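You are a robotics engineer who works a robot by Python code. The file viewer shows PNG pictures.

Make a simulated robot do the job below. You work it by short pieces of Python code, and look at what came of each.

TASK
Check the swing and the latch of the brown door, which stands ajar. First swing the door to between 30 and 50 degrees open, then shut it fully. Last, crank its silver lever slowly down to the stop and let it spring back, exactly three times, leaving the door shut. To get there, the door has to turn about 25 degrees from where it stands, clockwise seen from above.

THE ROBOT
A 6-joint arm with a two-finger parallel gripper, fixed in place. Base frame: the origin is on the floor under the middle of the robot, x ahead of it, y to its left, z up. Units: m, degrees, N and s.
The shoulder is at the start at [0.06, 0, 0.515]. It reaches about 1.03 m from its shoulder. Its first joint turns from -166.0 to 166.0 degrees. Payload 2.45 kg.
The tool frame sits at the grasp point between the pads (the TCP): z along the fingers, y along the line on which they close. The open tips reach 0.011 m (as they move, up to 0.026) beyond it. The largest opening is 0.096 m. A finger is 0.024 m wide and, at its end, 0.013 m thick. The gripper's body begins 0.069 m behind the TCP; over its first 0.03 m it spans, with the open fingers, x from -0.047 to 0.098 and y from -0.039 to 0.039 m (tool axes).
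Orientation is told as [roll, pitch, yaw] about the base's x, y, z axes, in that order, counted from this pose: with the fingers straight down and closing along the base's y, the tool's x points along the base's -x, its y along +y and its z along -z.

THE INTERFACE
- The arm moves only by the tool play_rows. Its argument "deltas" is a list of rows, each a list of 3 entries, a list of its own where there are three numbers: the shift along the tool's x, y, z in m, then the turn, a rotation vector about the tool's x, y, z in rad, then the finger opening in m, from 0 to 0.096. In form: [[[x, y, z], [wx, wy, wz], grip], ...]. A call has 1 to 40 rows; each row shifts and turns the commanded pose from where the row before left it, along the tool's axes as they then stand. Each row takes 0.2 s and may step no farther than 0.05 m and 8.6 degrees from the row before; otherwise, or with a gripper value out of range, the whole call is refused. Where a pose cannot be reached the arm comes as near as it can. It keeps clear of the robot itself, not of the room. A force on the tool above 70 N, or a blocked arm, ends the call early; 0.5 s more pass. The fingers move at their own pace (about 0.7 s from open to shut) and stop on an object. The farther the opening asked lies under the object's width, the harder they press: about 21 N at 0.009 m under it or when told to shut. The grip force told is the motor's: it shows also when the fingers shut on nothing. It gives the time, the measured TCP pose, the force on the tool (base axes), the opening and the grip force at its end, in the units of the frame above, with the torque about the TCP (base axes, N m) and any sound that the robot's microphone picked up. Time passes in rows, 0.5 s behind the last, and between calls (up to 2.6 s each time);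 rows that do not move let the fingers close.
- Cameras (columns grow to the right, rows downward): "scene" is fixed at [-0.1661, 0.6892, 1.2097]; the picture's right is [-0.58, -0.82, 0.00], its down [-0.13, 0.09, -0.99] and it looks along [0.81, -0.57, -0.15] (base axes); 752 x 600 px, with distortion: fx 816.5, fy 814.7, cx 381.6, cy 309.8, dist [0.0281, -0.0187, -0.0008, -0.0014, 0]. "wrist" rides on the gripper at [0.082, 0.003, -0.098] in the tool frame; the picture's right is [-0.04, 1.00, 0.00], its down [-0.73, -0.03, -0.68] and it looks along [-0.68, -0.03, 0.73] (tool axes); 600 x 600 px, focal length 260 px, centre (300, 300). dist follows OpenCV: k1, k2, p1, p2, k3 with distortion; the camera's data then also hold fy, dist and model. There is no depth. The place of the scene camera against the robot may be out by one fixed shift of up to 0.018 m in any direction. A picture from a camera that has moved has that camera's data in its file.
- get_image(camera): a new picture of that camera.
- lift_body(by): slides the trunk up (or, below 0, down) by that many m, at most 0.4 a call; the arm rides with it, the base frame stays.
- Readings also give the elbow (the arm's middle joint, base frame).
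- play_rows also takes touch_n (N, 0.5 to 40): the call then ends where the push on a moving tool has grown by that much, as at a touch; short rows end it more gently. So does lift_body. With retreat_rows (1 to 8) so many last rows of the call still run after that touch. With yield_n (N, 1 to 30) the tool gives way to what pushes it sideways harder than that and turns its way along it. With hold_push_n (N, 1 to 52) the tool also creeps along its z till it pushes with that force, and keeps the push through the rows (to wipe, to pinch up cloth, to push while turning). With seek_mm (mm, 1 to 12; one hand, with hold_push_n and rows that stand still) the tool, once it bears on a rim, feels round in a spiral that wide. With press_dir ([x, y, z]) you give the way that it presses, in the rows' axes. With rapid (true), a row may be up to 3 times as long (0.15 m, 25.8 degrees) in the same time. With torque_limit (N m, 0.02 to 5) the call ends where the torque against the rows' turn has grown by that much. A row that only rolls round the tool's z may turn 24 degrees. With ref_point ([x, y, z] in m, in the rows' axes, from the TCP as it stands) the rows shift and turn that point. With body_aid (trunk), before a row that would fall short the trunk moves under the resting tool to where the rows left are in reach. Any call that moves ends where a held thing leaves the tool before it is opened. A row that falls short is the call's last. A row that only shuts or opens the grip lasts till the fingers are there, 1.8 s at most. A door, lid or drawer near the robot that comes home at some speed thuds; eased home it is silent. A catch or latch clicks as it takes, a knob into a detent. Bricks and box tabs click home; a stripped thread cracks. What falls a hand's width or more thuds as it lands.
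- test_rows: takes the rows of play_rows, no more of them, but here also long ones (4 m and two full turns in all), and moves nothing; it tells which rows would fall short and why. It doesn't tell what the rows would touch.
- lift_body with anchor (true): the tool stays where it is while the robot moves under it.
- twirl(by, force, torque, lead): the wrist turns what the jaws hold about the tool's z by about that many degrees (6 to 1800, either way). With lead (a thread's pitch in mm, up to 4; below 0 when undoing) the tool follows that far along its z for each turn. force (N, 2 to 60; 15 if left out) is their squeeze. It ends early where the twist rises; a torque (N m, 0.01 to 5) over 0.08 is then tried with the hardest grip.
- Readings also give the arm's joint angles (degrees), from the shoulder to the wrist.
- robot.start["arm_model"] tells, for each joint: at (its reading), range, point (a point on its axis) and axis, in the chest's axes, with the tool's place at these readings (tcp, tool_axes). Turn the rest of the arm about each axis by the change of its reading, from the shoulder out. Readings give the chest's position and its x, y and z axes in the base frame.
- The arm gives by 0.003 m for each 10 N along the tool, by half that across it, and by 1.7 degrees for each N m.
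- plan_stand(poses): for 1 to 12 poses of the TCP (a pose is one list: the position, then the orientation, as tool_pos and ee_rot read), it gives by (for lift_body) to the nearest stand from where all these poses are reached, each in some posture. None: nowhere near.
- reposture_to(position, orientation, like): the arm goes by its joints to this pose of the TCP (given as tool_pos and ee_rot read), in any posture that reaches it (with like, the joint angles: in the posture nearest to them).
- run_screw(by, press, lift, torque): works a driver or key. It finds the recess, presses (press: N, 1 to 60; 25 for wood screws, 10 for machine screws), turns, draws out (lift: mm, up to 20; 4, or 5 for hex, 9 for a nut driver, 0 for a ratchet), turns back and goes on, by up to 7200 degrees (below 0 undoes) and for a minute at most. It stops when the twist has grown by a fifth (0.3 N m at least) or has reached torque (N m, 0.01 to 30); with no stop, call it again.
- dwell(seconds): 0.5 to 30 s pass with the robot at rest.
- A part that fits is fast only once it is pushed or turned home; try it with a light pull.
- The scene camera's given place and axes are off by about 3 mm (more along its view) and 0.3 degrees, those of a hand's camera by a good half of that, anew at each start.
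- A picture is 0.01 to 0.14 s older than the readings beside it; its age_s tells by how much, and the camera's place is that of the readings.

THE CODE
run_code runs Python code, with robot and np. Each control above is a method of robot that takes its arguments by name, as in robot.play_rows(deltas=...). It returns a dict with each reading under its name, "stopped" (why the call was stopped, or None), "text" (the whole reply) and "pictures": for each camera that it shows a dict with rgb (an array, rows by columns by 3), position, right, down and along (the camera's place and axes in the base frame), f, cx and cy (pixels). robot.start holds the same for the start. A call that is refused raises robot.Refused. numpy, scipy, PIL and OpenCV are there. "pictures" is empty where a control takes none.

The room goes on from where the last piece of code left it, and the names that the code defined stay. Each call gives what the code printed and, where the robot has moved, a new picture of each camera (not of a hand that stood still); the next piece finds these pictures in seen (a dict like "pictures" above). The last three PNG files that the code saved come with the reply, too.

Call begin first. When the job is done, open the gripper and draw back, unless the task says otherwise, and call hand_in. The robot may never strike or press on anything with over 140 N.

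Request:
begin()

```text
The code runs in /workdir/runs/start0.
clock: 0.0
tool_pos: [0.3653, -0.0289, 0.8471]
ee_rot: [0.0, 0.0, 0.1]
wrist_force: [-0.3, -0.7, 0.0]
moment: [0.0, 0.03, 0.0]
finger_gap: 0.0961
grasp_force: 0.1
joint angles: [5.4, -12.8, 0.0, 87.5, 0.0, 105.3, -5.4]
elbow: [0.0031, 0.0082, 0.9318]
trunk travel left (down, up): [-0.05, 0.1]
chest position: [-0.0006, -0.0001, 0.515]
chest axes: [[1.0, 0.0, 0.0], [0.0, 1.0, -0.0001], [0.0, 0.0001, 1.0]]
at 0 s; pictures: scene, wrist
```

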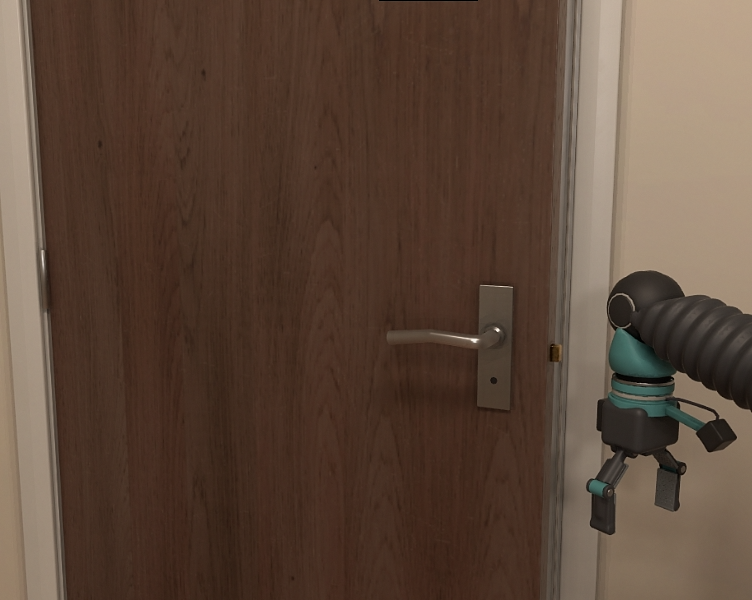

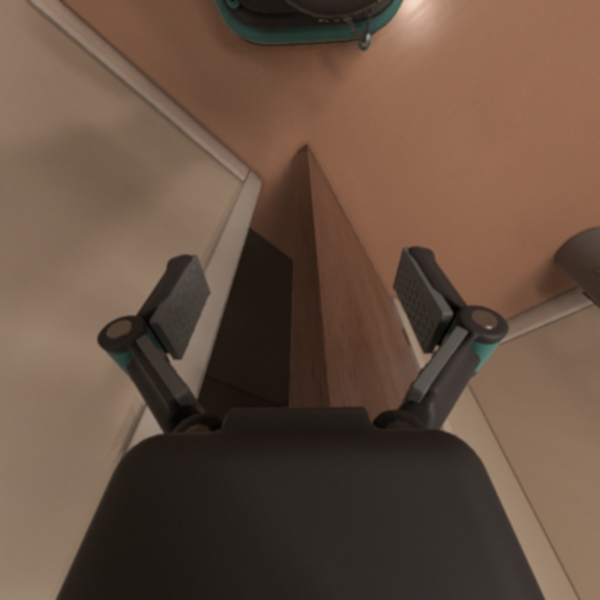

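```python
import json
s=robot.start
for k,v in s.items():
    if k!='pictures': print(k, v)
for c,p in s['pictures'].items():
    print(c,{k:v for k,v in p.items() if k!='rgb'})
from PIL import Image
Image.fromarray(s['pictures']['scene']['rgb']).resize((1504,1200),Image.LANCZOS).save('s0.png')
Image.fromarray(s['pictures']['wrist']['rgb']).resize((1200,1200),Image.LANCZOS).save('w0.png')
```

```text
stopped None
text clock: 0.0
tool_pos: [0.3653, -0.0289, 0.8471]
ee_rot: [0.0, 0.0, 0.1]
wrist_force: [-0.3, -0.7, 0.0]
moment: [0.0, 0.03, 0.0]
finger_gap: 0.0961
grasp_force: 0.1
joint angles: [5.4, -12.8, 0.0, 87.5, 0.0, 105.3, -5.4]
elbow: [0.0031, 0.0082, 0.9318]
trunk travel left (down, up): [-0.05, 0.1]
chest position: [-0.0006, -0.0001, 0.515]
chest axes: [[1.0, 0.0, 0.0], [0.0, 1.0, -0.0001], [0.0, 0.0001, 1.0]]
clock 0.0
tool_pos [0.3653, -0.0289, 0.8471]
ee_rot [0.0, 0.0, 0.1]
wrist_force [-0.3, -0.7, 0.0]
moment [0.0, 0.03, 0.0]
finger_gap 0.0961
grasp_force 0.1
joint angles [5.4, -12.8, 0.0, 87.5, 0.0, 105.3, -5.4]
elbow [0.0031, 0.0082, 0.9318]
trunk travel left (down, up) [-0.05, 0.1]
chest position [-0.0006, -0.0001, 0.515]
chest axes [[1.0, 0.0, 0.0], [0.0, 1.0, -0.0001], [0.0, 0.0001, 1.0]]
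arm_model {'at': [5.42, -12.79, 0.0, 87.52, 0.0, 105.28, -5.42], 'range': [[-164.0, 164.0], [-84.0, 118.0], [0.0, 0.0], [2.0, 147.0], [-164.0, 164.0], [-115.0, 115.0], [-172.0, 172.0]], 'point': [[0.06, 0.0, -0.1749], [0.06, 0.0, 0.0001], [0.0325, 0.0026, 0.1218], [0.0072, 0.0049, 0.4146], [0.1147, -0.0053, 0.4856], [0.3654, -0.0291, 0.5544], [0.3654, -0.0291, 0.4844]], 'axis': [[0.0, 0.0001, -1.0], [0.0944, 0.9955, 0.0001], [0.0, 0.0, 0.0], [0.0944, 0.9955, 0.0001], [0.9604, -0.0911, 0.2634], [0.0944, 0.9955, 0.0], [-0.0001, 0.0, -1.0]], 'slides': [False, False, False, False, False, False, False], 'tcp': [0.3654, -0.029, 0.3328], 'tool_axes': [[-1.0, 0.0, 0.0001], [0.0, 1.0, 0.0], [-0.0001, 0.0, -1.0]]}
scene {'position': array([-0.1661,  0.6892,  1.2097]), 'right': array([-0.5752, -0.818 ,  0.    ]), 'down': array([-0.1261,  0.0887, -0.988 ]), 'along': array([ 0.8082, -0.5683, -0.1542]), 'f': 816.5, 'cx': 381.6, 'cy': 309.8, 'fy': 814.7, 'dist': array([ 0.0281, -0.0187, -0.0008, -0.0014,  0.    ]), 'model': 'radial', 'age_s': 0.116}
wrist {'position': array([ 0.2837, -0.0261,  0.9469]), 'right': array([ 4.030e-02,  9.992e-01, -3.000e-04]), 'down': array([ 0.7337, -0.0293,  0.6788]), 'along': array([ 0.6783, -0.0275, -0.7343]), 'f': 260.5, 'cx': 300.0, 'cy': 300.0, 'age_s': 0.112}
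at 0 s; pictures: s0.png, w0.png
```

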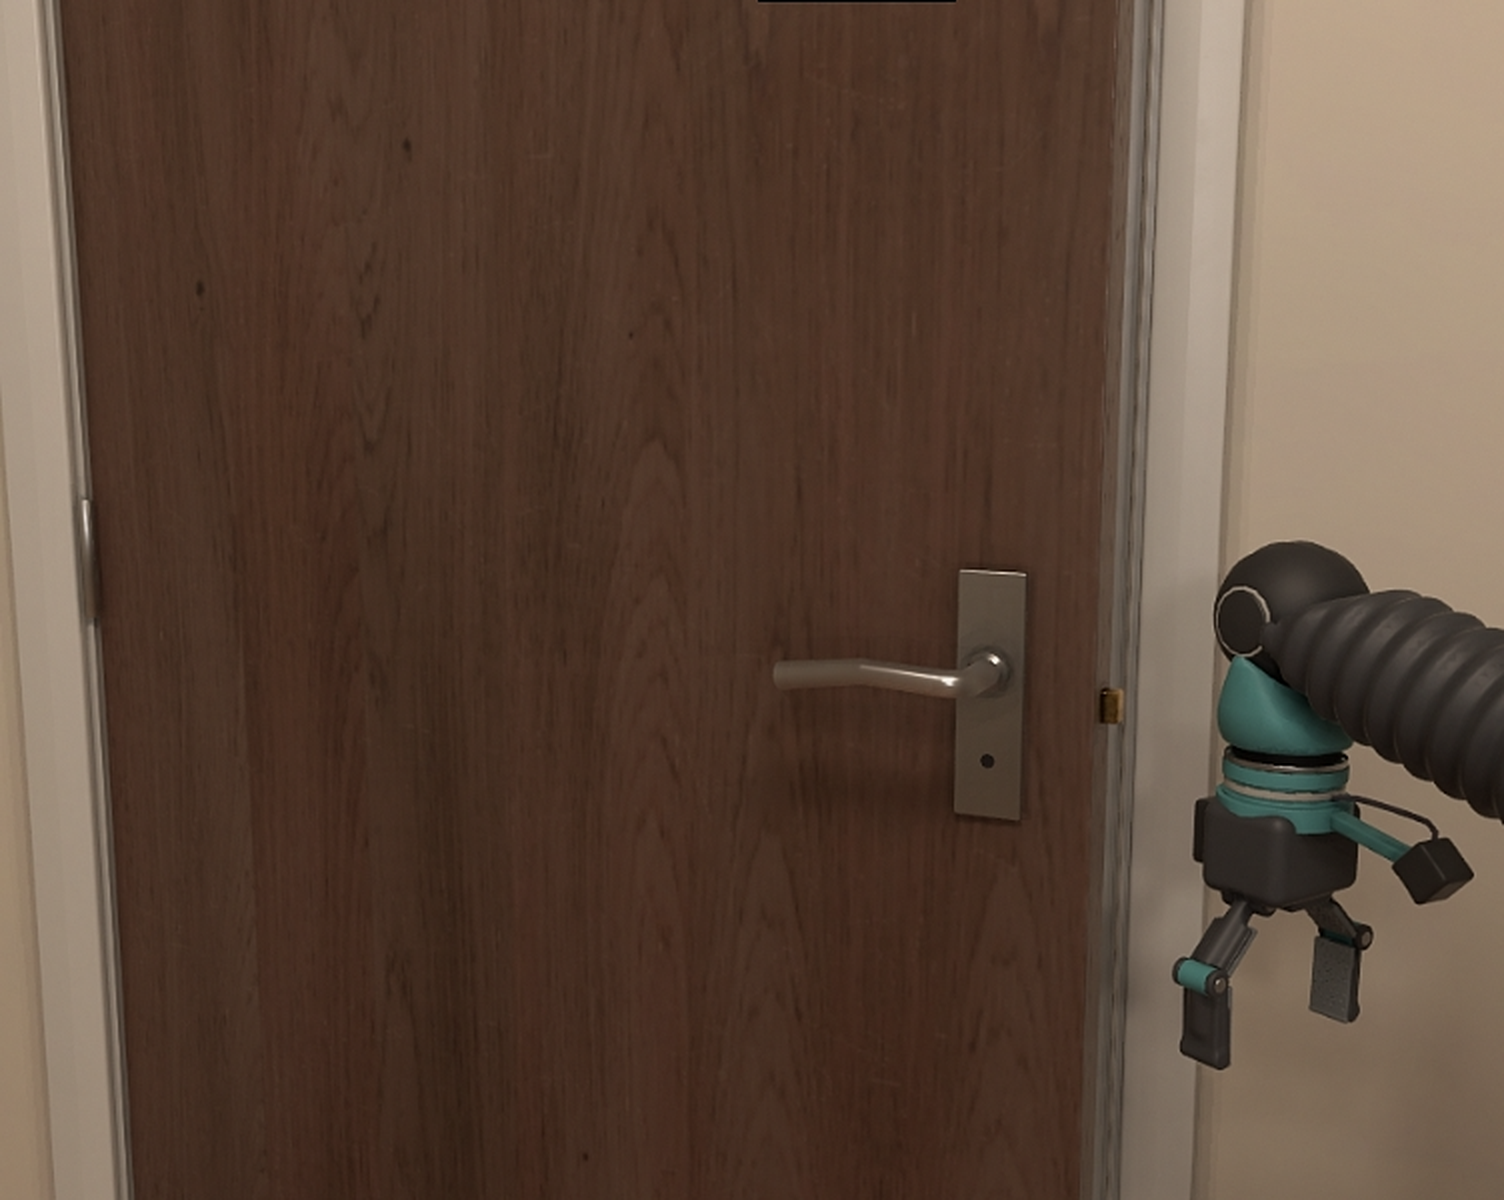

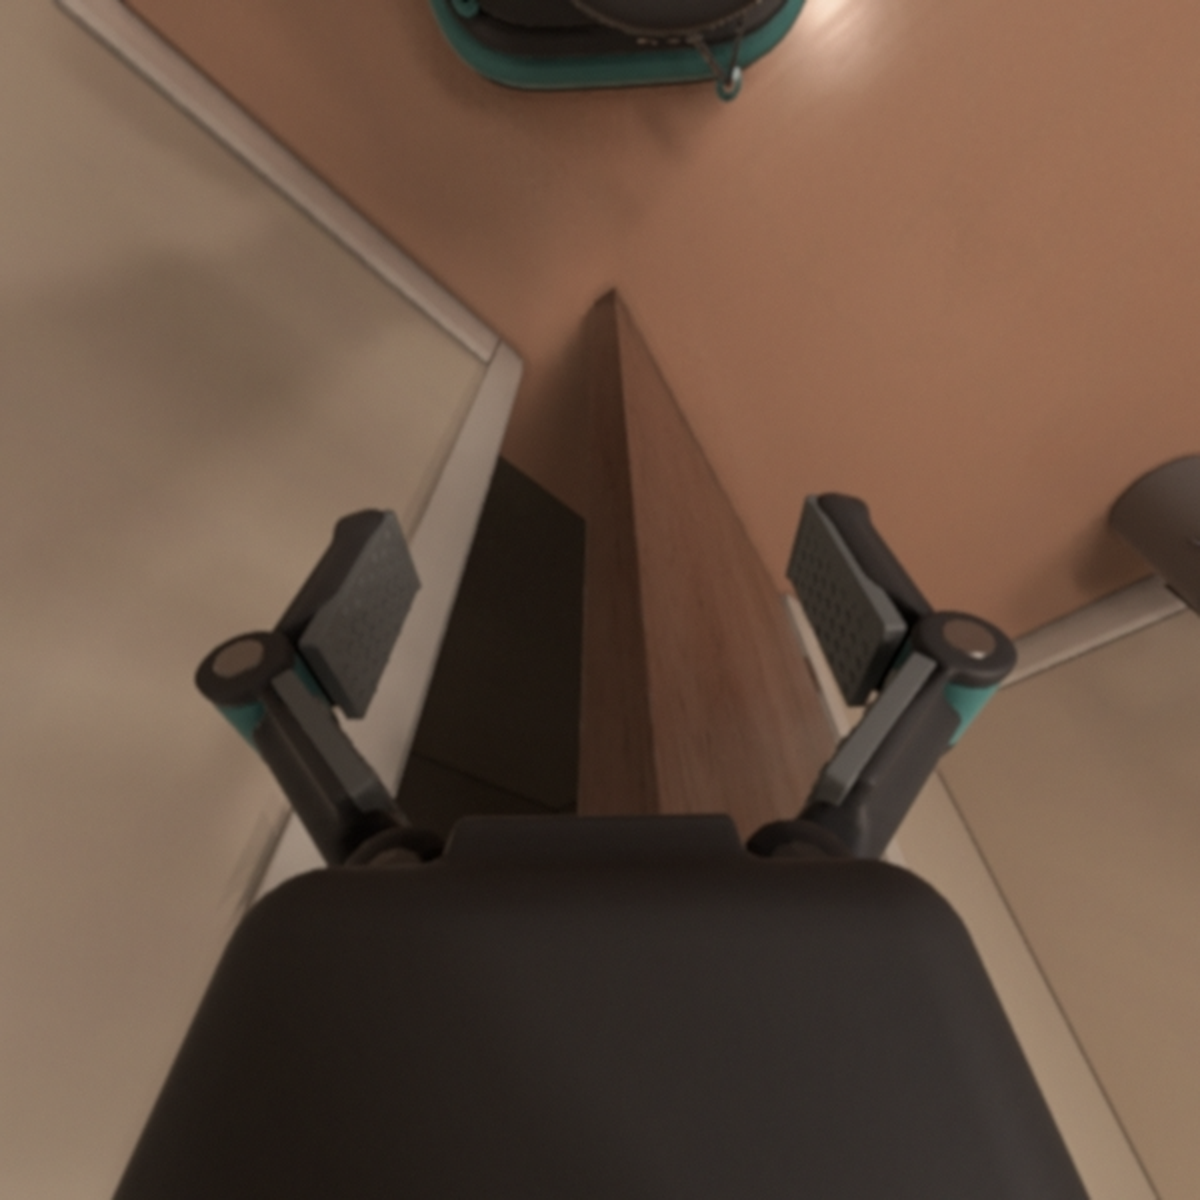

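```python
import cv2
from scipy.spatial.transform import Rotation as Rot
np.set_printoptions(precision=4,suppress=True)
def ray(p,u,v):
    if 'dist' in p and p['dist'] is not None:
        K=np.array([[p['f'],0,p['cx']],[0,p.get('fy',p['f']),p['cy']],[0,0,1]])
        x,y=cv2.undistortPoints(np.array([[[u,v]]],float),K,np.array(p['dist'],float))[0,0]
    else:
        x,y=(u-p['cx'])/p['f'],(v-p['cy'])/p['f']
    d=np.array(p['along'])+x*np.array(p['right'])+y*np.array(p['down'])
    return np.array(p['position']),d/np.linalg.norm(d)
def onz(p,u,v,z=0):
    o,d=ray(p,u,v); return o+d*(z-o[2])/d[2]
def proj(p,X):
    X=np.array(X,float)-np.array(p['position'])
    c=np.array([X@p['right'],X@p['down'],X@p['along']])
    if 'dist' in p:
        K=np.array([[p['f'],0,p['cx']],[0,p.get('fy',p['f']),p['cy']],[0,0,1]])
        return cv2.projectPoints(c[None],np.zeros(3),np.zeros(3),K,np.array(p['dist'],float))[0][0,0]
    return np.array([p['cx']+p['f']*c[0]/c[2],p['cy']+p['f']*c[1]/c[2]])
W0=s['pictures']['wrist'];S0=s['pictures']['scene']
for n,(u,v) in dict(doorcorner=(615,289),doorback=(592,305),doorbot2=(780,590),skirt1=(125,0),skirt2=(498,338),jamb=(523,362),thr1=(500,457),thr2=(585,520),sk3=(1015,640),sk4=(1155,575),bin=(1110,520),hj=(790,595)).items():
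    print(n,onz(W0,u/2,v/2,0.0))
for n,(u,v) in dict(hinge=(44,280),lever=(495,336),tip=(388,337),edge=(550,350),latch=(556,352)).items():
    print(n,ray(S0,u,v))
print(proj(S0,s['tool_pos']))
```

```text
doorcorner [ 0.4844 -0.0105  0.    ]
doorback [ 0.5057 -0.0483  0.    ]
doorbot2 [1.1428 0.3771 0.    ]
skirt1 [ 0.1566 -0.5913  0.    ]
skirt2 [ 0.5491 -0.2096  0.    ]
jamb [ 0.5894 -0.1728  0.    ]
thr1 [ 0.7663 -0.2434  0.    ]
thr2 [ 0.9211 -0.0846  0.    ]
sk3 [1.3476 1.037  0.    ]
sk4 [1.1304 1.2554 0.    ]
bin [0.9667 1.0521 0.    ]
hj [1.1604 0.4048 0.    ]
hinge (array([-0.1661,  0.6892,  1.2097]), array([ 0.9699, -0.2175, -0.1094]))
lever (array([-0.1661,  0.6892,  1.2097]), array([ 0.717 , -0.6723, -0.1841]))
tip (array([-0.1661,  0.6892,  1.2097]), array([ 0.799 , -0.5714, -0.1871]))
edge (array([-0.1661,  0.6892,  1.2097]), array([ 0.6685, -0.7167, -0.1986]))
latch (array([-0.1661,  0.6892,  1.2097]), array([ 0.6631, -0.7212, -0.2006]))
[639.6068 517.7575]
at 0 s; pictures: none, as the robot has not moved
```

```python
R0=np.diag([-1.,1,-1])
def Rof(e): return Rot.from_euler('xyz',e,degrees=True).as_matrix()@R0
def eof(R): return Rot.from_matrix(R@R0.T).as_euler('xyz',degrees=True)
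cur={'p':np.array(s['tool_pos']),'R':Rof(s['ee_rot']),'g':0.096}
def upd(r):
    cur['p']=np.array(r['tool_pos']);cur['R']=Rof(r['ee_rot']);cur['last']=r
def rows_through(poses,g,p=None,R=None):
    p=cur['p'] if p is None else p; R=cur['R'] if R is None else R
    out=[]
    for (q,Q) in poses:
        out.append([list(map(float,R.T@(q-p))),list(map(float,Rot.from_matrix(R.T@Q).as_rotvec())),float(g)])
        p,R=q,Q
    return out
def interp(q,Q,step=0.02,ang=5,p=None,R=None):
    p=cur['p'] if p is None else p; R=cur['R'] if R is None else R
    q=np.array(q,float); w=Rot.from_matrix(R.T@Q).as_rotvec()
    n=max(1,int(np.ceil(max(np.linalg.norm(q-p)/step,np.degrees(np.linalg.norm(w))/ang))))
    return [(p+(q-p)*i/n,R@Rot.from_rotvec(w*i/n).as_matrix()) for i in range(1,n+1)]
def play(rows,show=True,**k):
    r=robot.play_rows(deltas=rows,**k);upd(r)
    if show: print(r['text'])
    return r
def go(q,Q=None,g=None,step=0.02,ang=5,show=True,**k):
    Q=cur['R'] if Q is None else Q
    if g is not None: cur['g']=g
    return play(rows_through(interp(q,Q,step,ang),cur['g']),show,**k)
def Rh(head,down=0,roll=0):
    return Rof([0,-90+down,head])@Rot.from_euler('z',roll,degrees=True).as_matrix()
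def u(a): a=np.radians(a); return np.array([np.cos(a),np.sin(a),0])
Z=np.array([0,0,1.])
q=np.array([0.494,-0.028,0.85])-0.11*u(30.5)
print(q)
rows=rows_through(interp(q,Rh(30.5)),0.096)
print(len(rows)); print(robot.test_rows(deltas=rows)['text'])
H=np.array([1.166,0.39,0])
poses=[]
for a in [30.5,20,10,4]:
    poses.append(list(H-0.77*u(a)-0.02*u(a+90)+0.85*Z)+[0,-90,a])
print(robot.plan_stand(poses=poses)['text'])
```

```text
[ 0.3992 -0.0838  0.85  ]
19
would fall short: row 9, 10, 11, 12, 13, 14, 15, 16, 17, 18, 19 (row 9: the arm would meet the robot's body; short by 0.002 m and 3.0 degrees; no clear posture reaches the last pose from here; it does with the tool turned by [-5.0, 9.0, 11.0] degrees about the base axes; with body_aid the robot looks for a place from which the rows are in reach)
by: 0.0
at 0 s; pictures: scene, wrist
```

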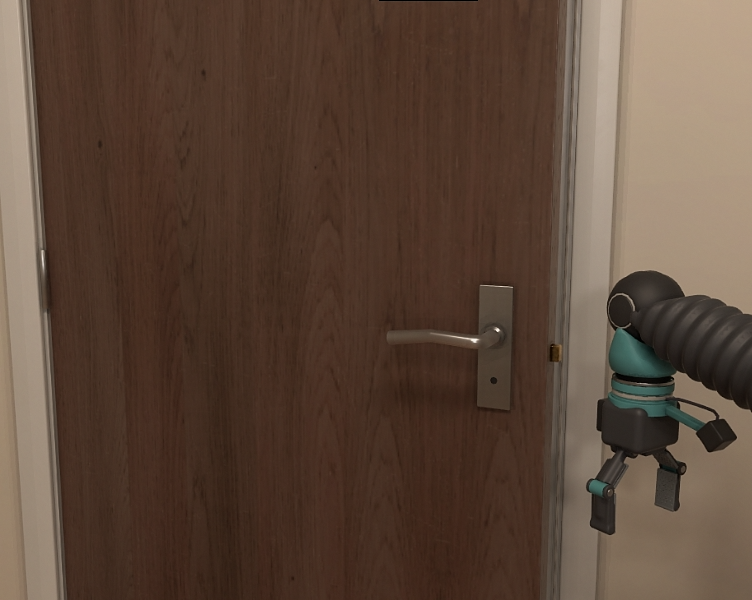

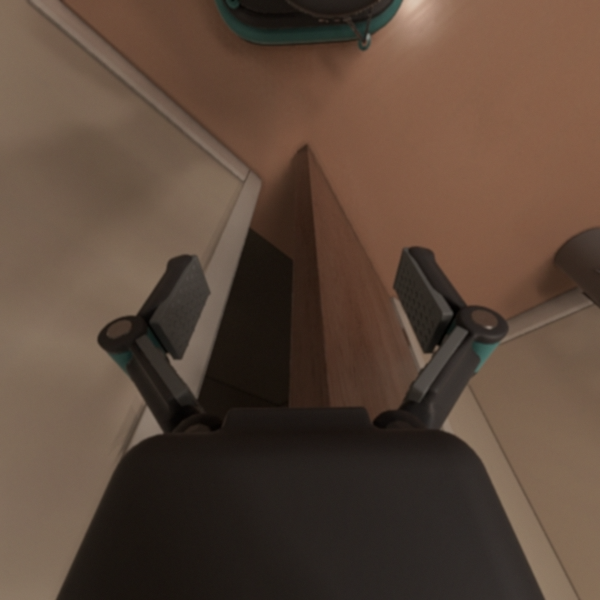

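```python
from scipy.optimize import least_squares
am=s['arm_model'];A0=np.array(am['at']);PT=np.array(am['point']);AX=np.array(am['axis']);RG=np.array(am['range'])
def fk(qj,chest=None):
    chest=np.array(cur.get('last',s)['chest position']) if chest is None else chest
    R=np.eye(3);t=np.zeros(3);pts=[]
    for i in range(7):
        pts.append(R@PT[i]+t+chest)
        if i==2: continue
        Ri=Rot.from_rotvec(AX[i]/np.linalg.norm(AX[i])*np.radians(qj[i]-A0[i])).as_matrix()
        t=t+R@(PT[i]-Ri@PT[i]);R=R@Ri
    return R@np.array(am['tcp'])+t+chest,R@np.array(am['tool_axes']).T,np.array(pts)
def ik(p,R,q0):
    idx=[0,1,3,4,5,6]
    def f(x):
        qq=np.zeros(7);qq[idx]=x;a,B,_=fk(qq)
        return np.r_[a-p,0.2*Rot.from_matrix(B.T@R).as_rotvec()]
    r=least_squares(f,np.array(q0,float)[idx]);qq=np.zeros(7);qq[idx]=r.x
    return qq,np.linalg.norm(r.fun)
def trace(poses,q0=None,every=4):
    qq=np.array(cur.get('last',s)['joint angles']) if q0 is None else q0
    for i,(p,R) in enumerate(poses):
        qq,e=ik(p,R,qq)
        if i%every==0 or i==len(poses)-1: 
            pts=fk(qq)[2];print(i,np.round(qq,0),round(e,4),'elb',np.round(pts[3],2),'wr',np.round(pts[5],2))
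    return qq
def edgepose(a,z,depth,down): return (H-(0.79-depth)*u(a)-0.02*u(a+90)+z*Z,Rh(a,down))
for z,down in [(0.85,30),(0.85,45),(0.88,25),(1.15,0),(1.15,15),(1.2,0)]:
    ps=[edgepose(30.5,z,-0.10,down),edgepose(30.5,z,0.02,down)]+[edgepose(a,z,0.02,down) for a in [25,20,15,10,4]]
    print(z,down,robot.test_rows(deltas=rows_through(ps,0.096))['text'])
    trace(interp(*ps[0])+ps[1:],every=100)
```

```text
0.85 30 would fall short: row 1, 2 (row 1: the arm would meet the robot's body; short by 0.026 m and 26.0 degrees; another posture of the arm reaches the last pose; with body_aid the robot looks for a place from which the rows are in reach)
0 [  7. -14.   0.  89.   2. 101.  -9.] 0.0 elb [-0.    0.01  0.93] wr [ 0.35 -0.04  1.07]
19 [-64. -12.   0. 103. -57.  63.  75.] 0.0 elb [ 0.04 -0.04  0.93] wr [0.21 0.3  0.96]
0.85 45 would fall short: row 1 (row 1: the arm would meet the robot's body; short by 0.01 m and 9.0 degrees; another posture of the arm reaches the last pose; with body_aid the robot looks for a place from which the rows are in reach)
0 [  7. -14.   0.  89.   2. 102. -10.] 0.0 elb [-0.    0.01  0.93] wr [ 0.35 -0.04  1.07]
16 [-59.  -9.   0.  93. -38.  70.  60.] 0.0 elb [ 0.05 -0.02  0.93] wr [0.24 0.31 1.01]
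0.88 25 would fall short: row 1, 2 (row 1: the arm would meet the robot's body; short by 0.032 m and 30.0 degrees; another posture of the arm reaches the last pose; with body_aid the robot looks for a place from which the rows are in reach)
0 [  7. -14.   0.  89.   2. 102.  -9.] 0.0 elb [-0.    0.01  0.93] wr [ 0.35 -0.04  1.07]
20 [-65. -12.   0. 102. -62.  64.  76.] 0.0 elb [ 0.04 -0.05  0.93] wr [0.2  0.3  0.97]
1.15 0 every row is in reach
0 [  7. -14.   0.  86.   2. 103.  -8.] 0.0 elb [-0.    0.01  0.93] wr [ 0.35 -0.04  1.08]
24 [-68.  -5.   0.  67. -77.  68.  59.] 0.0 elb [0.06 0.   0.93] wr [0.18 0.3  1.15]
1.15 15 every row is in reach
0 [  7. -14.   0.  86.   2. 104.  -8.] 0.0 elb [0.   0.01 0.93] wr [ 0.35 -0.04  1.09]
22 [-67.   3.   0.  47. -61.  81.  44.] 0.0 elb [0.08 0.05 0.93] wr [0.19 0.3  1.21]
1.2 0 every row is in reach
0 [  7. -14.   0.  86.   2. 104.  -8.] 0.0 elb [0.   0.01 0.93] wr [ 0.35 -0.04  1.09]
24 [-68.   1.   0.  51. -73.  70.  49.] 0.0 elb [0.08 0.04 0.93] wr [0.18 0.3  1.2 ]
at 0 s; pictures: scene, wrist
```

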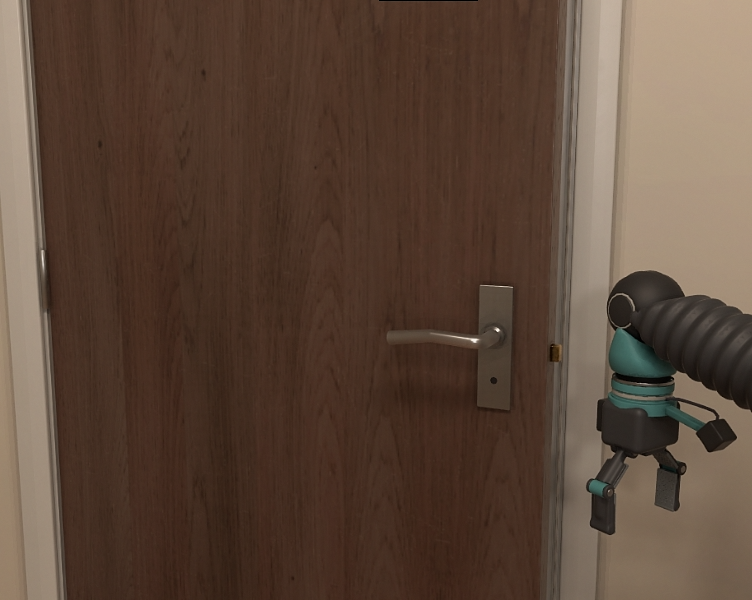

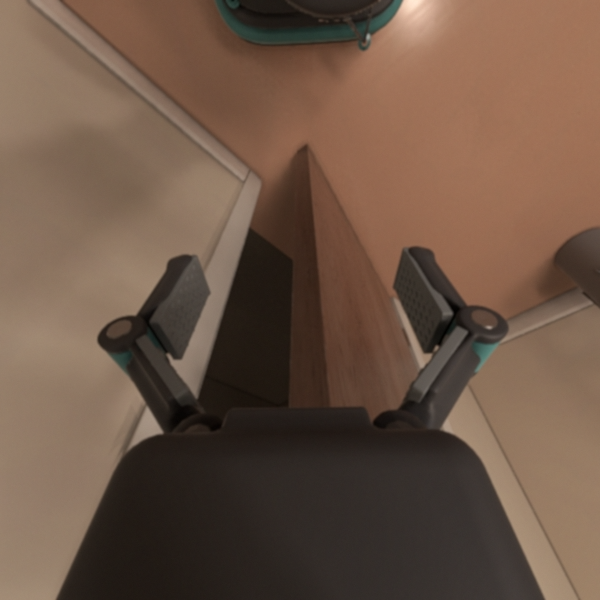

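```python
pp=interp(*edgepose(30.5,1.15,-0.11,0),step=0.02,ang=4)
print(len(pp))
h=int(len(pp)*0.6)
r=play(rows_through(pp[:h],0.096))
W1=robot.get_image(camera='wrist')['pictures']['wrist']
Image.fromarray(W1['rgb']).resize((1200,1200),Image.LANCZOS).save('w1.png')
r=play(rows_through(pp[h:],0.096))
```

```text
24
clock: 3.4
tool_pos: [0.3853, -0.0606, 1.0236]
ee_rot: [10.2, -52.1, 9.9]
wrist_force: [-0.5, 1.0, -0.3]
moment: [-0.01, 0.02, 0.03]
finger_gap: 0.0961
grasp_force: 0.0
joint angles: [38.6, -18.9, 0.0, 76.9, 44.3, 89.9, -40.2]
elbow: [-0.0167, 0.0589, 0.9199]
joints allow a turn about the tool's z of: [210.0, -130.0]
trunk travel left (down, up): [-0.05, 0.1]
chest position: [-0.0006, -0.0001, 0.515]
chest axes: [[1.0, 0.0, 0.0], [0.0, 1.0, -0.0001], [0.0, 0.0001, 1.0]]
clock: 5.8
tool_pos: [0.4011, -0.0838, 1.1501]
ee_rot: [7.6, -89.9, 22.9]
wrist_force: [0.4, -0.7, 0.3]
moment: [0.02, -0.02, -0.03]
finger_gap: 0.0961
grasp_force: 0.0
joint angles: [52.7, -14.8, 0.0, 75.3, 86.5, 84.1, -60.3]
elbow: [0.0209, 0.0537, 0.9284]
joints allow a turn about the tool's z of: [230.0, -110.0]
trunk travel left (down, up): [-0.05, 0.1]
chest position: [-0.0006, -0.0001, 0.515]
chest axes: [[1.0, 0.0, 0.0], [0.0, 1.0, -0.0001], [0.0, 0.0001, 1.0]]
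at 6 s; pictures: scene, wrist, w1.png
```

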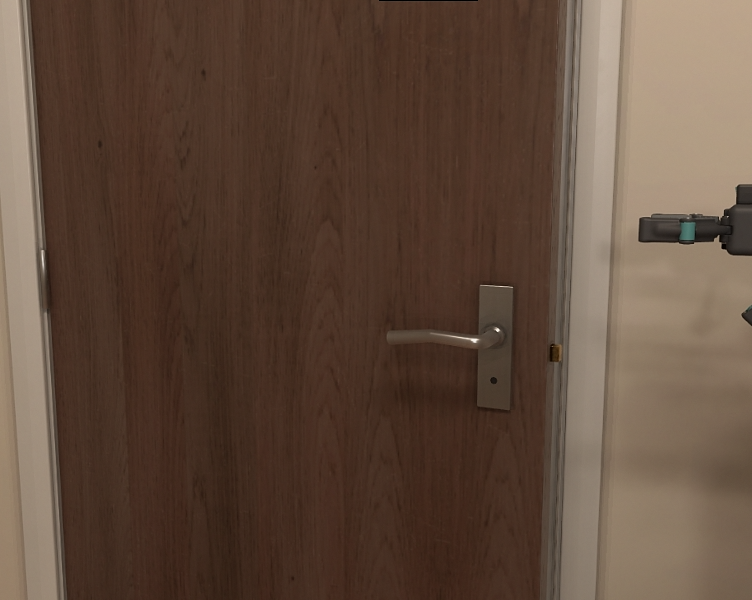

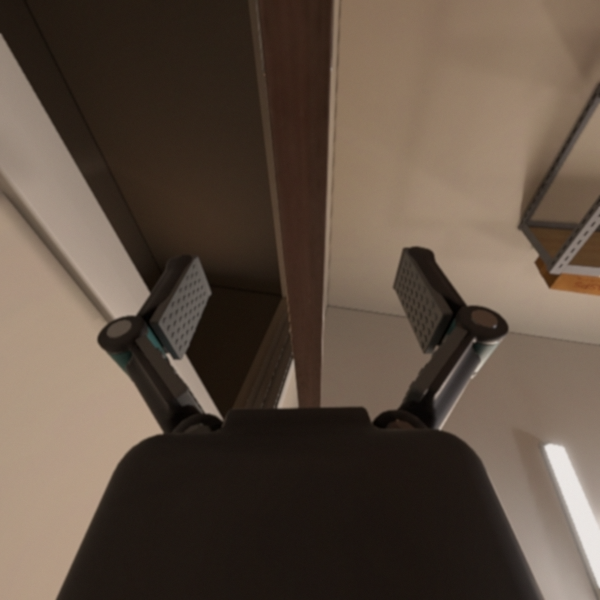

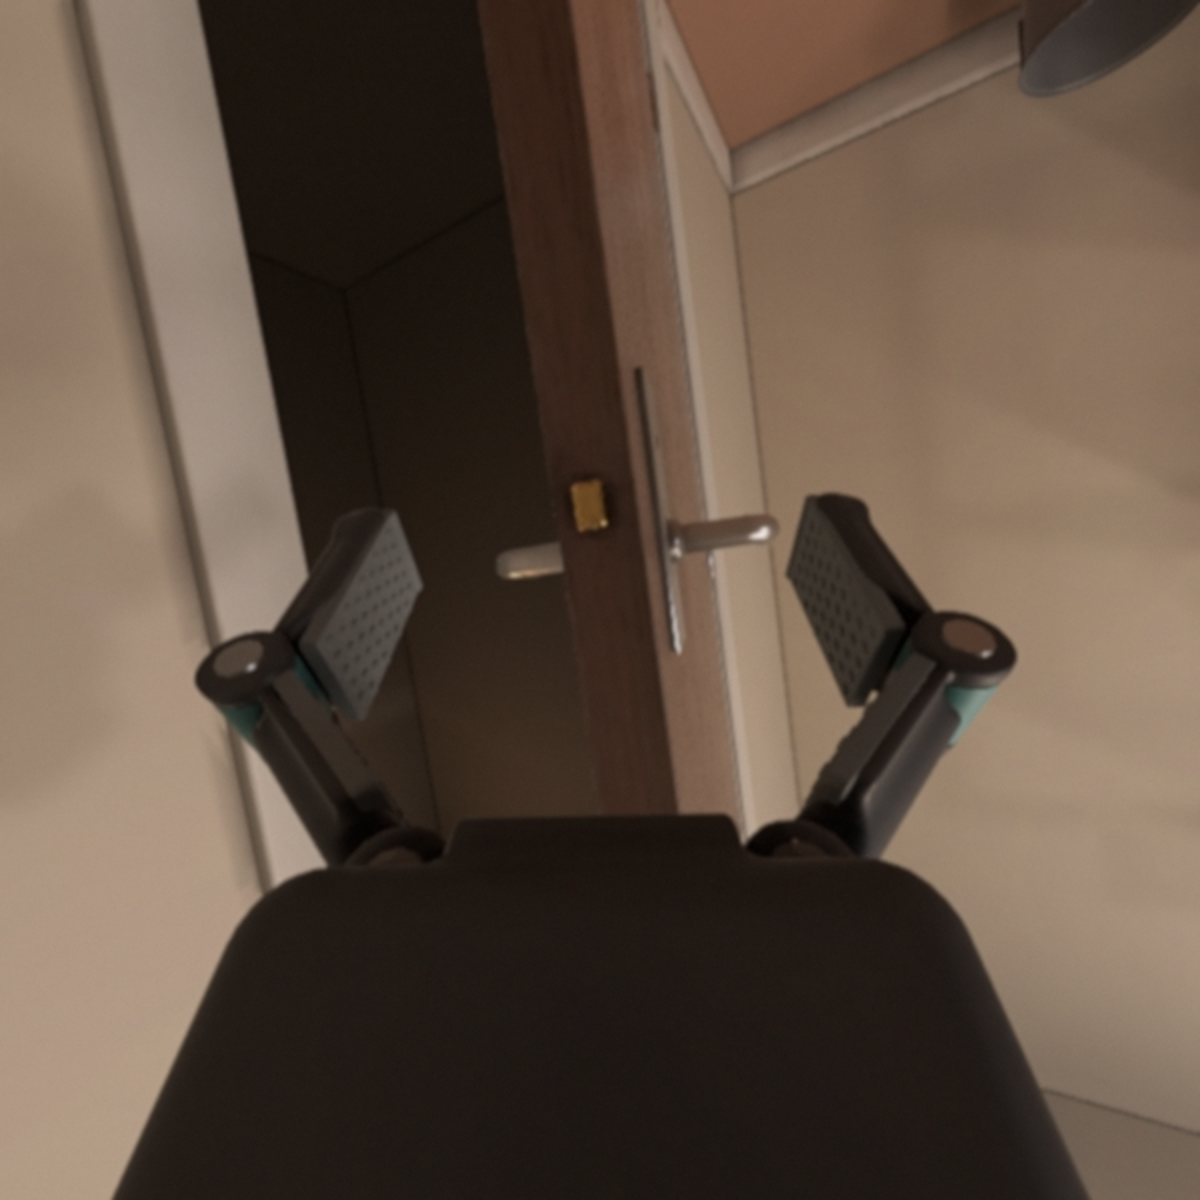

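```python
W2=seen['wrist'];S2=seen['scene']
def tri(*obs):
    A=np.zeros((3,3));b=np.zeros(3);rs=[]
    for p,uu,vv in obs:
        o,d=ray(p,uu,vv);M=np.eye(3)-np.outer(d,d);A+=M;b+=M@o;rs.append((o,M))
    X=np.linalg.solve(A,b);return X,[round(float(np.linalg.norm(M@(X-o))),4) for o,M in rs]
def crop(p,box,k,name,gain=1.0):
    im=Image.fromarray(np.clip(p['rgb'].astype(float)*gain,0,255).astype('uint8')).crop(box)
    im=im.resize((im.width*k,im.height*k),Image.BICUBIC);im.save(name)
print('latch',tri((W1,295,252.5),(S2,556.5,352.5)))
print('plate top',tri((W1,339,326),(S2,513,286.5)))
print('plate bot',tri((W1,320,184.5),(S2,510,410)))
print('elbow of lever',tri((W1,380,264),(S2,478,342.5)))
def vline(obs):
    A=[];b=[]
    for p,uu,vv in obs:
        o,d=ray(p,uu,vv);n=np.array([-d[1],d[0]]);n/=np.linalg.norm(n);A.append(n);b.append(n@o[:2])
    x=np.linalg.lstsq(np.array(A),np.array(b),rcond=None)[0];return x,np.array(A)@x-b
print('front corner',vline([(W0,330,400),(W1,339,400),(W1,285,0),(W2,330,10),(S2,549,350)]))
print('back corner',vline([(W0,289,400),(W1,300,400),(W1,239,0),(W2,258,10),(S2,562,370)]))
crop(S2,(370,270,600,430),6,'a.png',1.5)
crop(W1,(230,160,410,340),6,'b.png',1.5)
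crop(W2,(200,0,400,420),3,'c.png',1.5)
```

```text
latch (array([ 0.4939, -0.0296,  1.0033]), [0.0059, 0.0059])
plate top (array([0.5235, 0.0174, 1.0845]), [0.0047, 0.0047])
plate bot (array([0.5212, 0.016 , 0.9338]), [0.0056, 0.0056])
elbow of lever (array([0.5179, 0.0742, 1.0239]), [0.0054, 0.0054])
front corner (array([ 0.4859, -0.0087]), array([ 0.0013, -0.0007, -0.0004, -0.    , -0.0004]))
back corner (array([ 0.4984, -0.0445]), array([-0.0003, -0.0013,  0.0002,  0.0012,  0.0004]))
at 6 s; pictures: a.png, b.png, c.png
```

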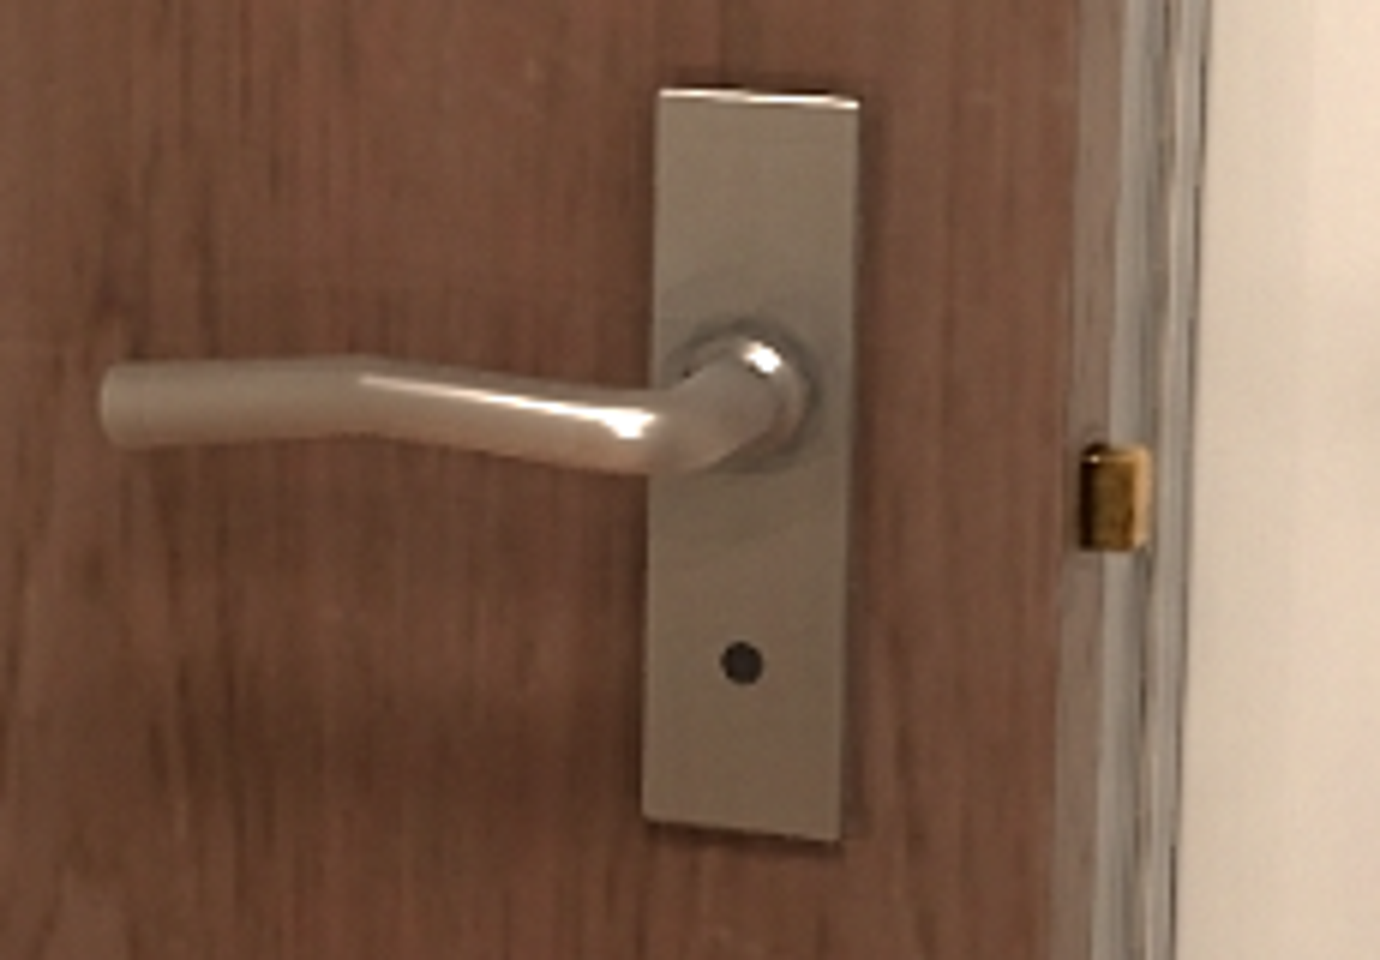

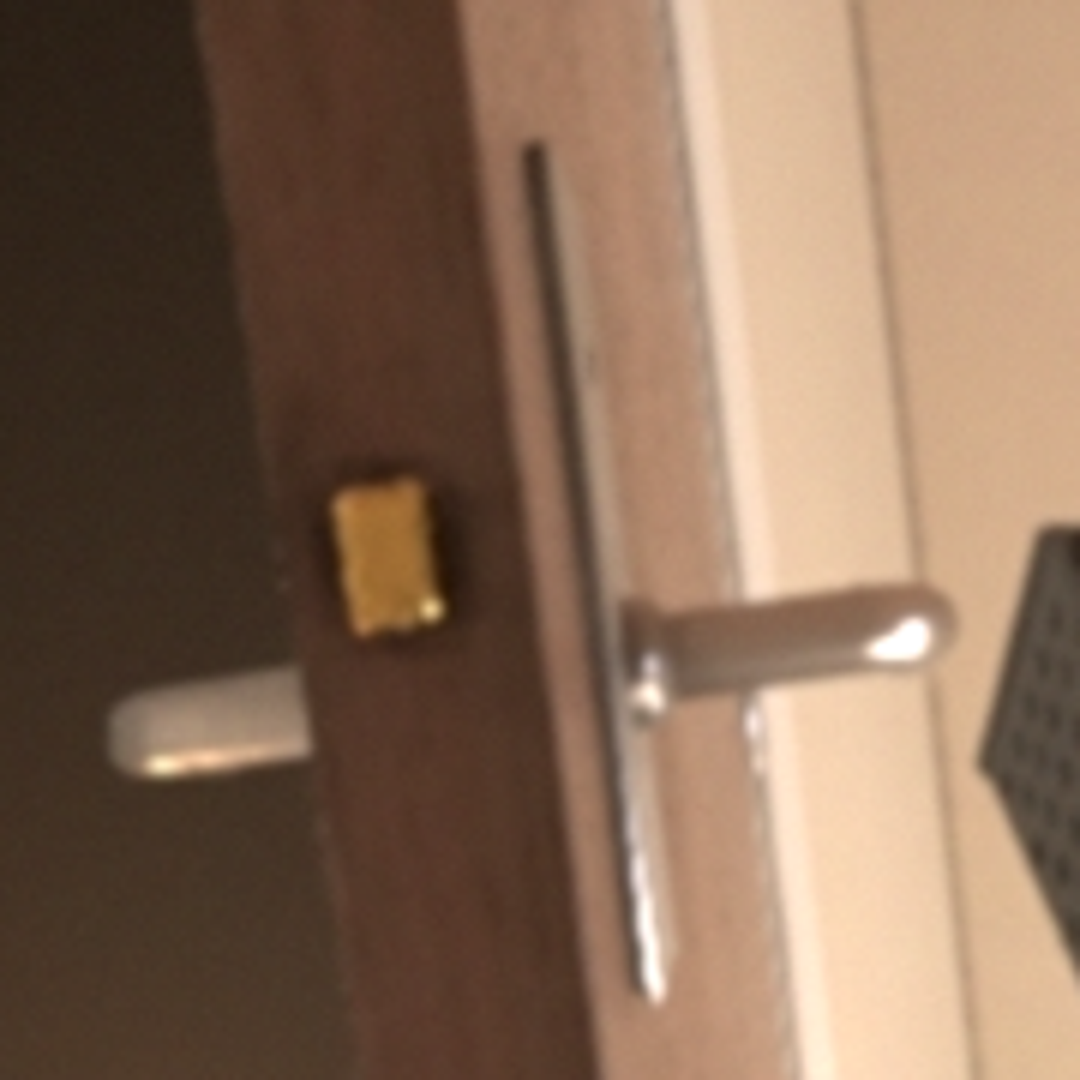

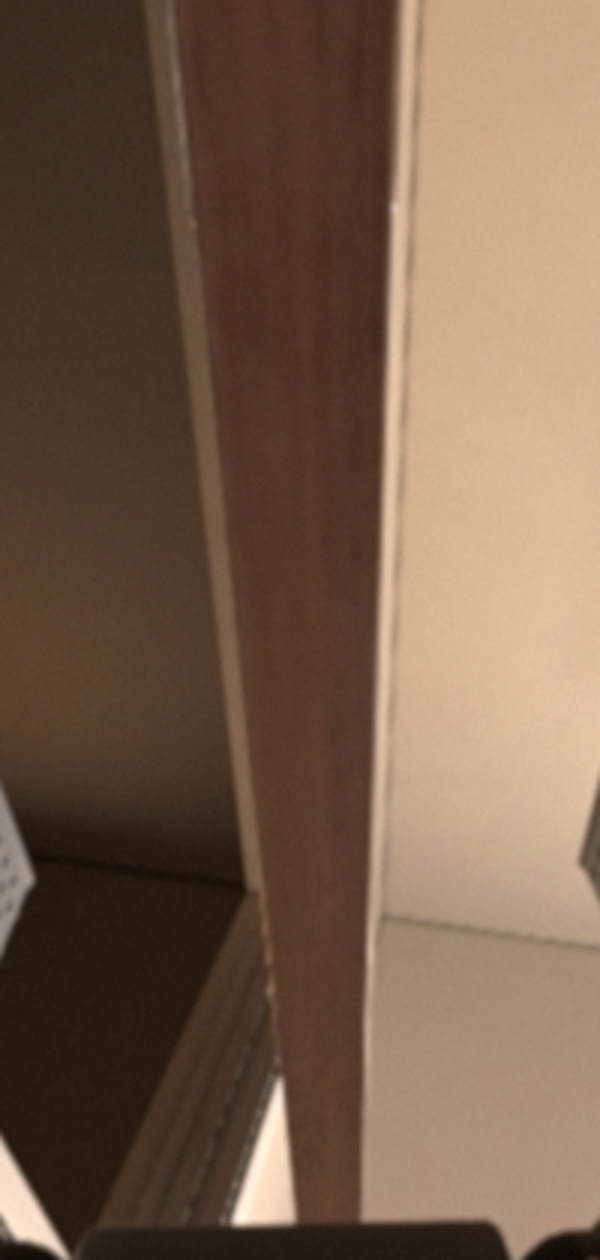

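```python
print('hinge',tri((W1,355.5,282),(S2,43.5,280)))
print('front corner',vline([(W0,330,400),(W1,339,400),(W1,285,0),(W2,333,10)]))
print('back corner',vline([(W0,289,400),(W1,300,400),(W1,239,0),(W2,259,10)]))
E=np.array([0.494,-0.027,1.15])
r=go(E-0.03*u(30.5),Rh(30.5),step=0.015)
r=go(E+0.012*u(30.5),Rh(30.5),step=0.005,touch_n=4)
```

```text
hinge (array([1.1601, 0.3915, 1.0649]), [0.0049, 0.0049])
front corner (array([ 0.4806, -0.0104]), array([ 0.0001, -0.0002, -0.    ,  0.0001]))
back corner (array([ 0.5  , -0.044]), array([ 0.0003, -0.0011,  0.0004,  0.0005]))
clock: 7.5
tool_pos: [0.4664, -0.0419, 1.1501]
ee_rot: [17.4, -89.8, 13.2]
wrist_force: [-0.1, 0.0, 0.2]
moment: [0.03, -0.03, 0.05]
finger_gap: 0.0961
grasp_force: 0.1
joint angles: [35.5, -12.5, 0.0, 73.6, 77.8, 69.2, -58.8]
elbow: [0.0169, 0.029, 0.9319]
joints allow a turn about the tool's z of: [230.0, -110.0]
trunk travel left (down, up): [-0.05, 0.1]
chest position: [-0.0006, -0.0001, 0.515]
chest axes: [[1.0, 0.0, 0.0], [0.0, 1.0, 0.0], [0.0, 0.0, 1.0]]
clock: 9.8
tool_pos: [0.5059, -0.0217, 1.1509]
ee_rot: [18.0, -89.8, 12.3]
wrist_force: [-0.5, -0.4, 0.8]
moment: [0.02, -0.03, 0.02]
finger_gap: 0.0961
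grasp_force: 0.1
joint angles: [27.7, -9.7, 0.0, 71.0, 73.4, 62.5, -57.2]
elbow: [0.0345, 0.0152, 0.9333]
joints allow a turn about the tool's z of: [230.0, -110.0]
trunk travel left (down, up): [-0.05, 0.1]
chest position: [-0.0006, -0.0001, 0.515]
chest axes: [[1.0, 0.0, 0.0], [0.0, 1.0, -0.0001], [0.0, 0.0001, 1.0]]
at 10 s; pictures: scene, wrist
```

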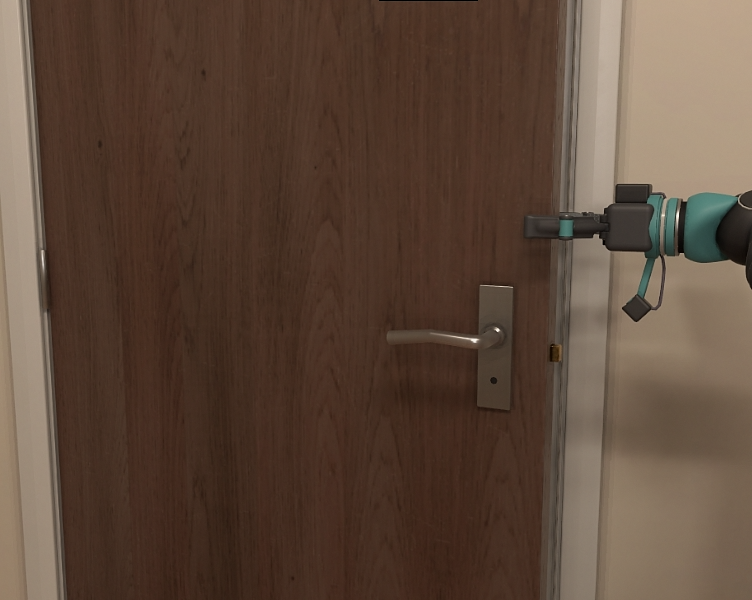

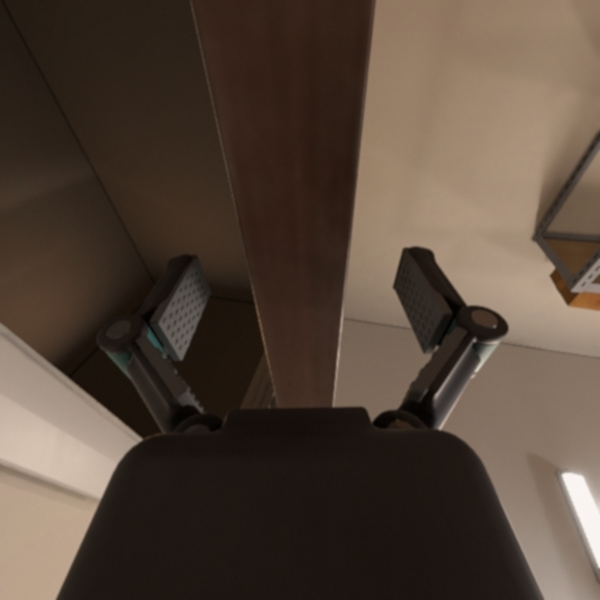

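```python
z3=[0,0,0]
r=play([[z3,z3,g] for g in [0.08,0.065,0.055,0.048,0.042,0.036,0.036,0.036]])
cur['g']=0.036
```

```text
clock: 13.2
tool_pos: [0.5055, -0.0207, 1.1518]
ee_rot: [-83.0, -89.7, 113.4]
wrist_force: [-1.3, -0.4, 0.0]
mean force: [-0.16, -0.04, -0.04]
moment: [0.06, 0.17, 0.0]
finger_gap: 0.0403
grasp_force: 8.4
joint angles: [27.7, -9.8, 0.0, 71.2, 73.4, 62.4, -57.5]
elbow: [0.0313, 0.0133, 0.9312]
joints allow a turn about the tool's z of: [230.0, -110.0]
trunk travel left (down, up): [-0.05, 0.1]
chest position: [-0.0005, -0.0001, 0.515]
chest axes: [[1.0, 0.0, -0.0001], [0.0, 1.0, 0.0], [0.0001, 0.0, 1.0]]
at 13 s; pictures: scene, wrist
```

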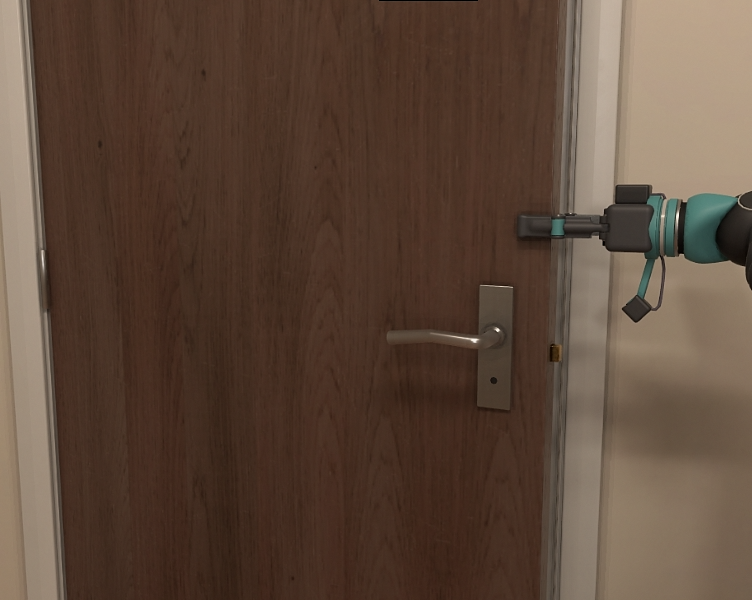

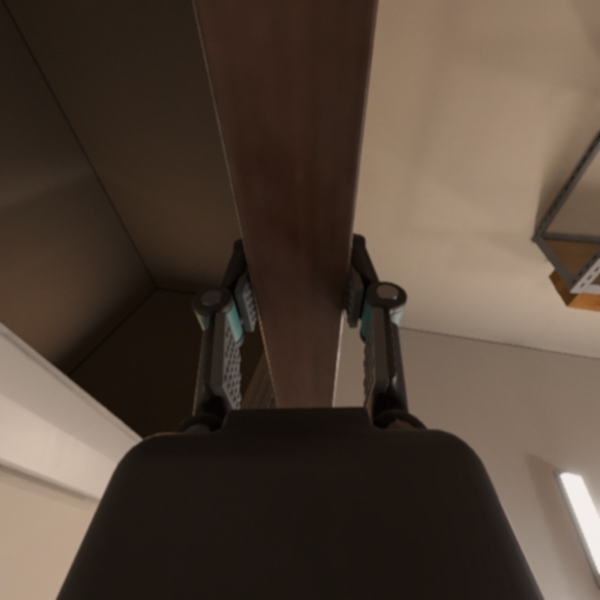

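```python
H=np.array([1.162,0.392,0])
def rz(a): return Rot.from_euler('z',a,degrees=True).as_matrix()
def swing(da,n,**k):
    p,R=cur['p'].copy(),cur['R'].copy()
    ts=(1-np.cos(np.linspace(0,np.pi,n+1)[1:]))/2
    ps=[(H+rz(da*t)@(p-H),rz(da*t)@R) for t in ts]
    ps+= [ps[-1]]*3
    return play(rows_through(ps,cur['g']),**k)
P_start=cur['p'].copy()
r=swing(-8,20)
print(cur['R'].T@np.array(r['mean force']))
```

```text
clock: 17.8
tool_pos: [0.4536, 0.075, 1.1505]
ee_rot: [-178.6, -89.5, -158.9]
wrist_force: [2.5, -0.9, 3.5]
mean force: [2.38, 0.87, 3.73]
moment: [0.04, -0.07, -0.03]
finger_gap: 0.0403
grasp_force: 8.7
joint angles: [2.9, -22.0, 0.0, 81.0, 43.1, 38.6, -35.9]
elbow: [-0.0601, 0.0073, 0.9162]
joints allow a turn about the tool's z of: [200.0, -130.0]
trunk travel left (down, up): [-0.05, 0.1]
chest position: [-0.0006, -0.0, 0.515]
chest axes: [[1.0, 0.0001, 0.0], [-0.0001, 1.0, -0.0001], [0.0, 0.0001, 1.0]]
[-3.7077 -0.1078  2.5642]
at 18 s; pictures: scene, wrist
```

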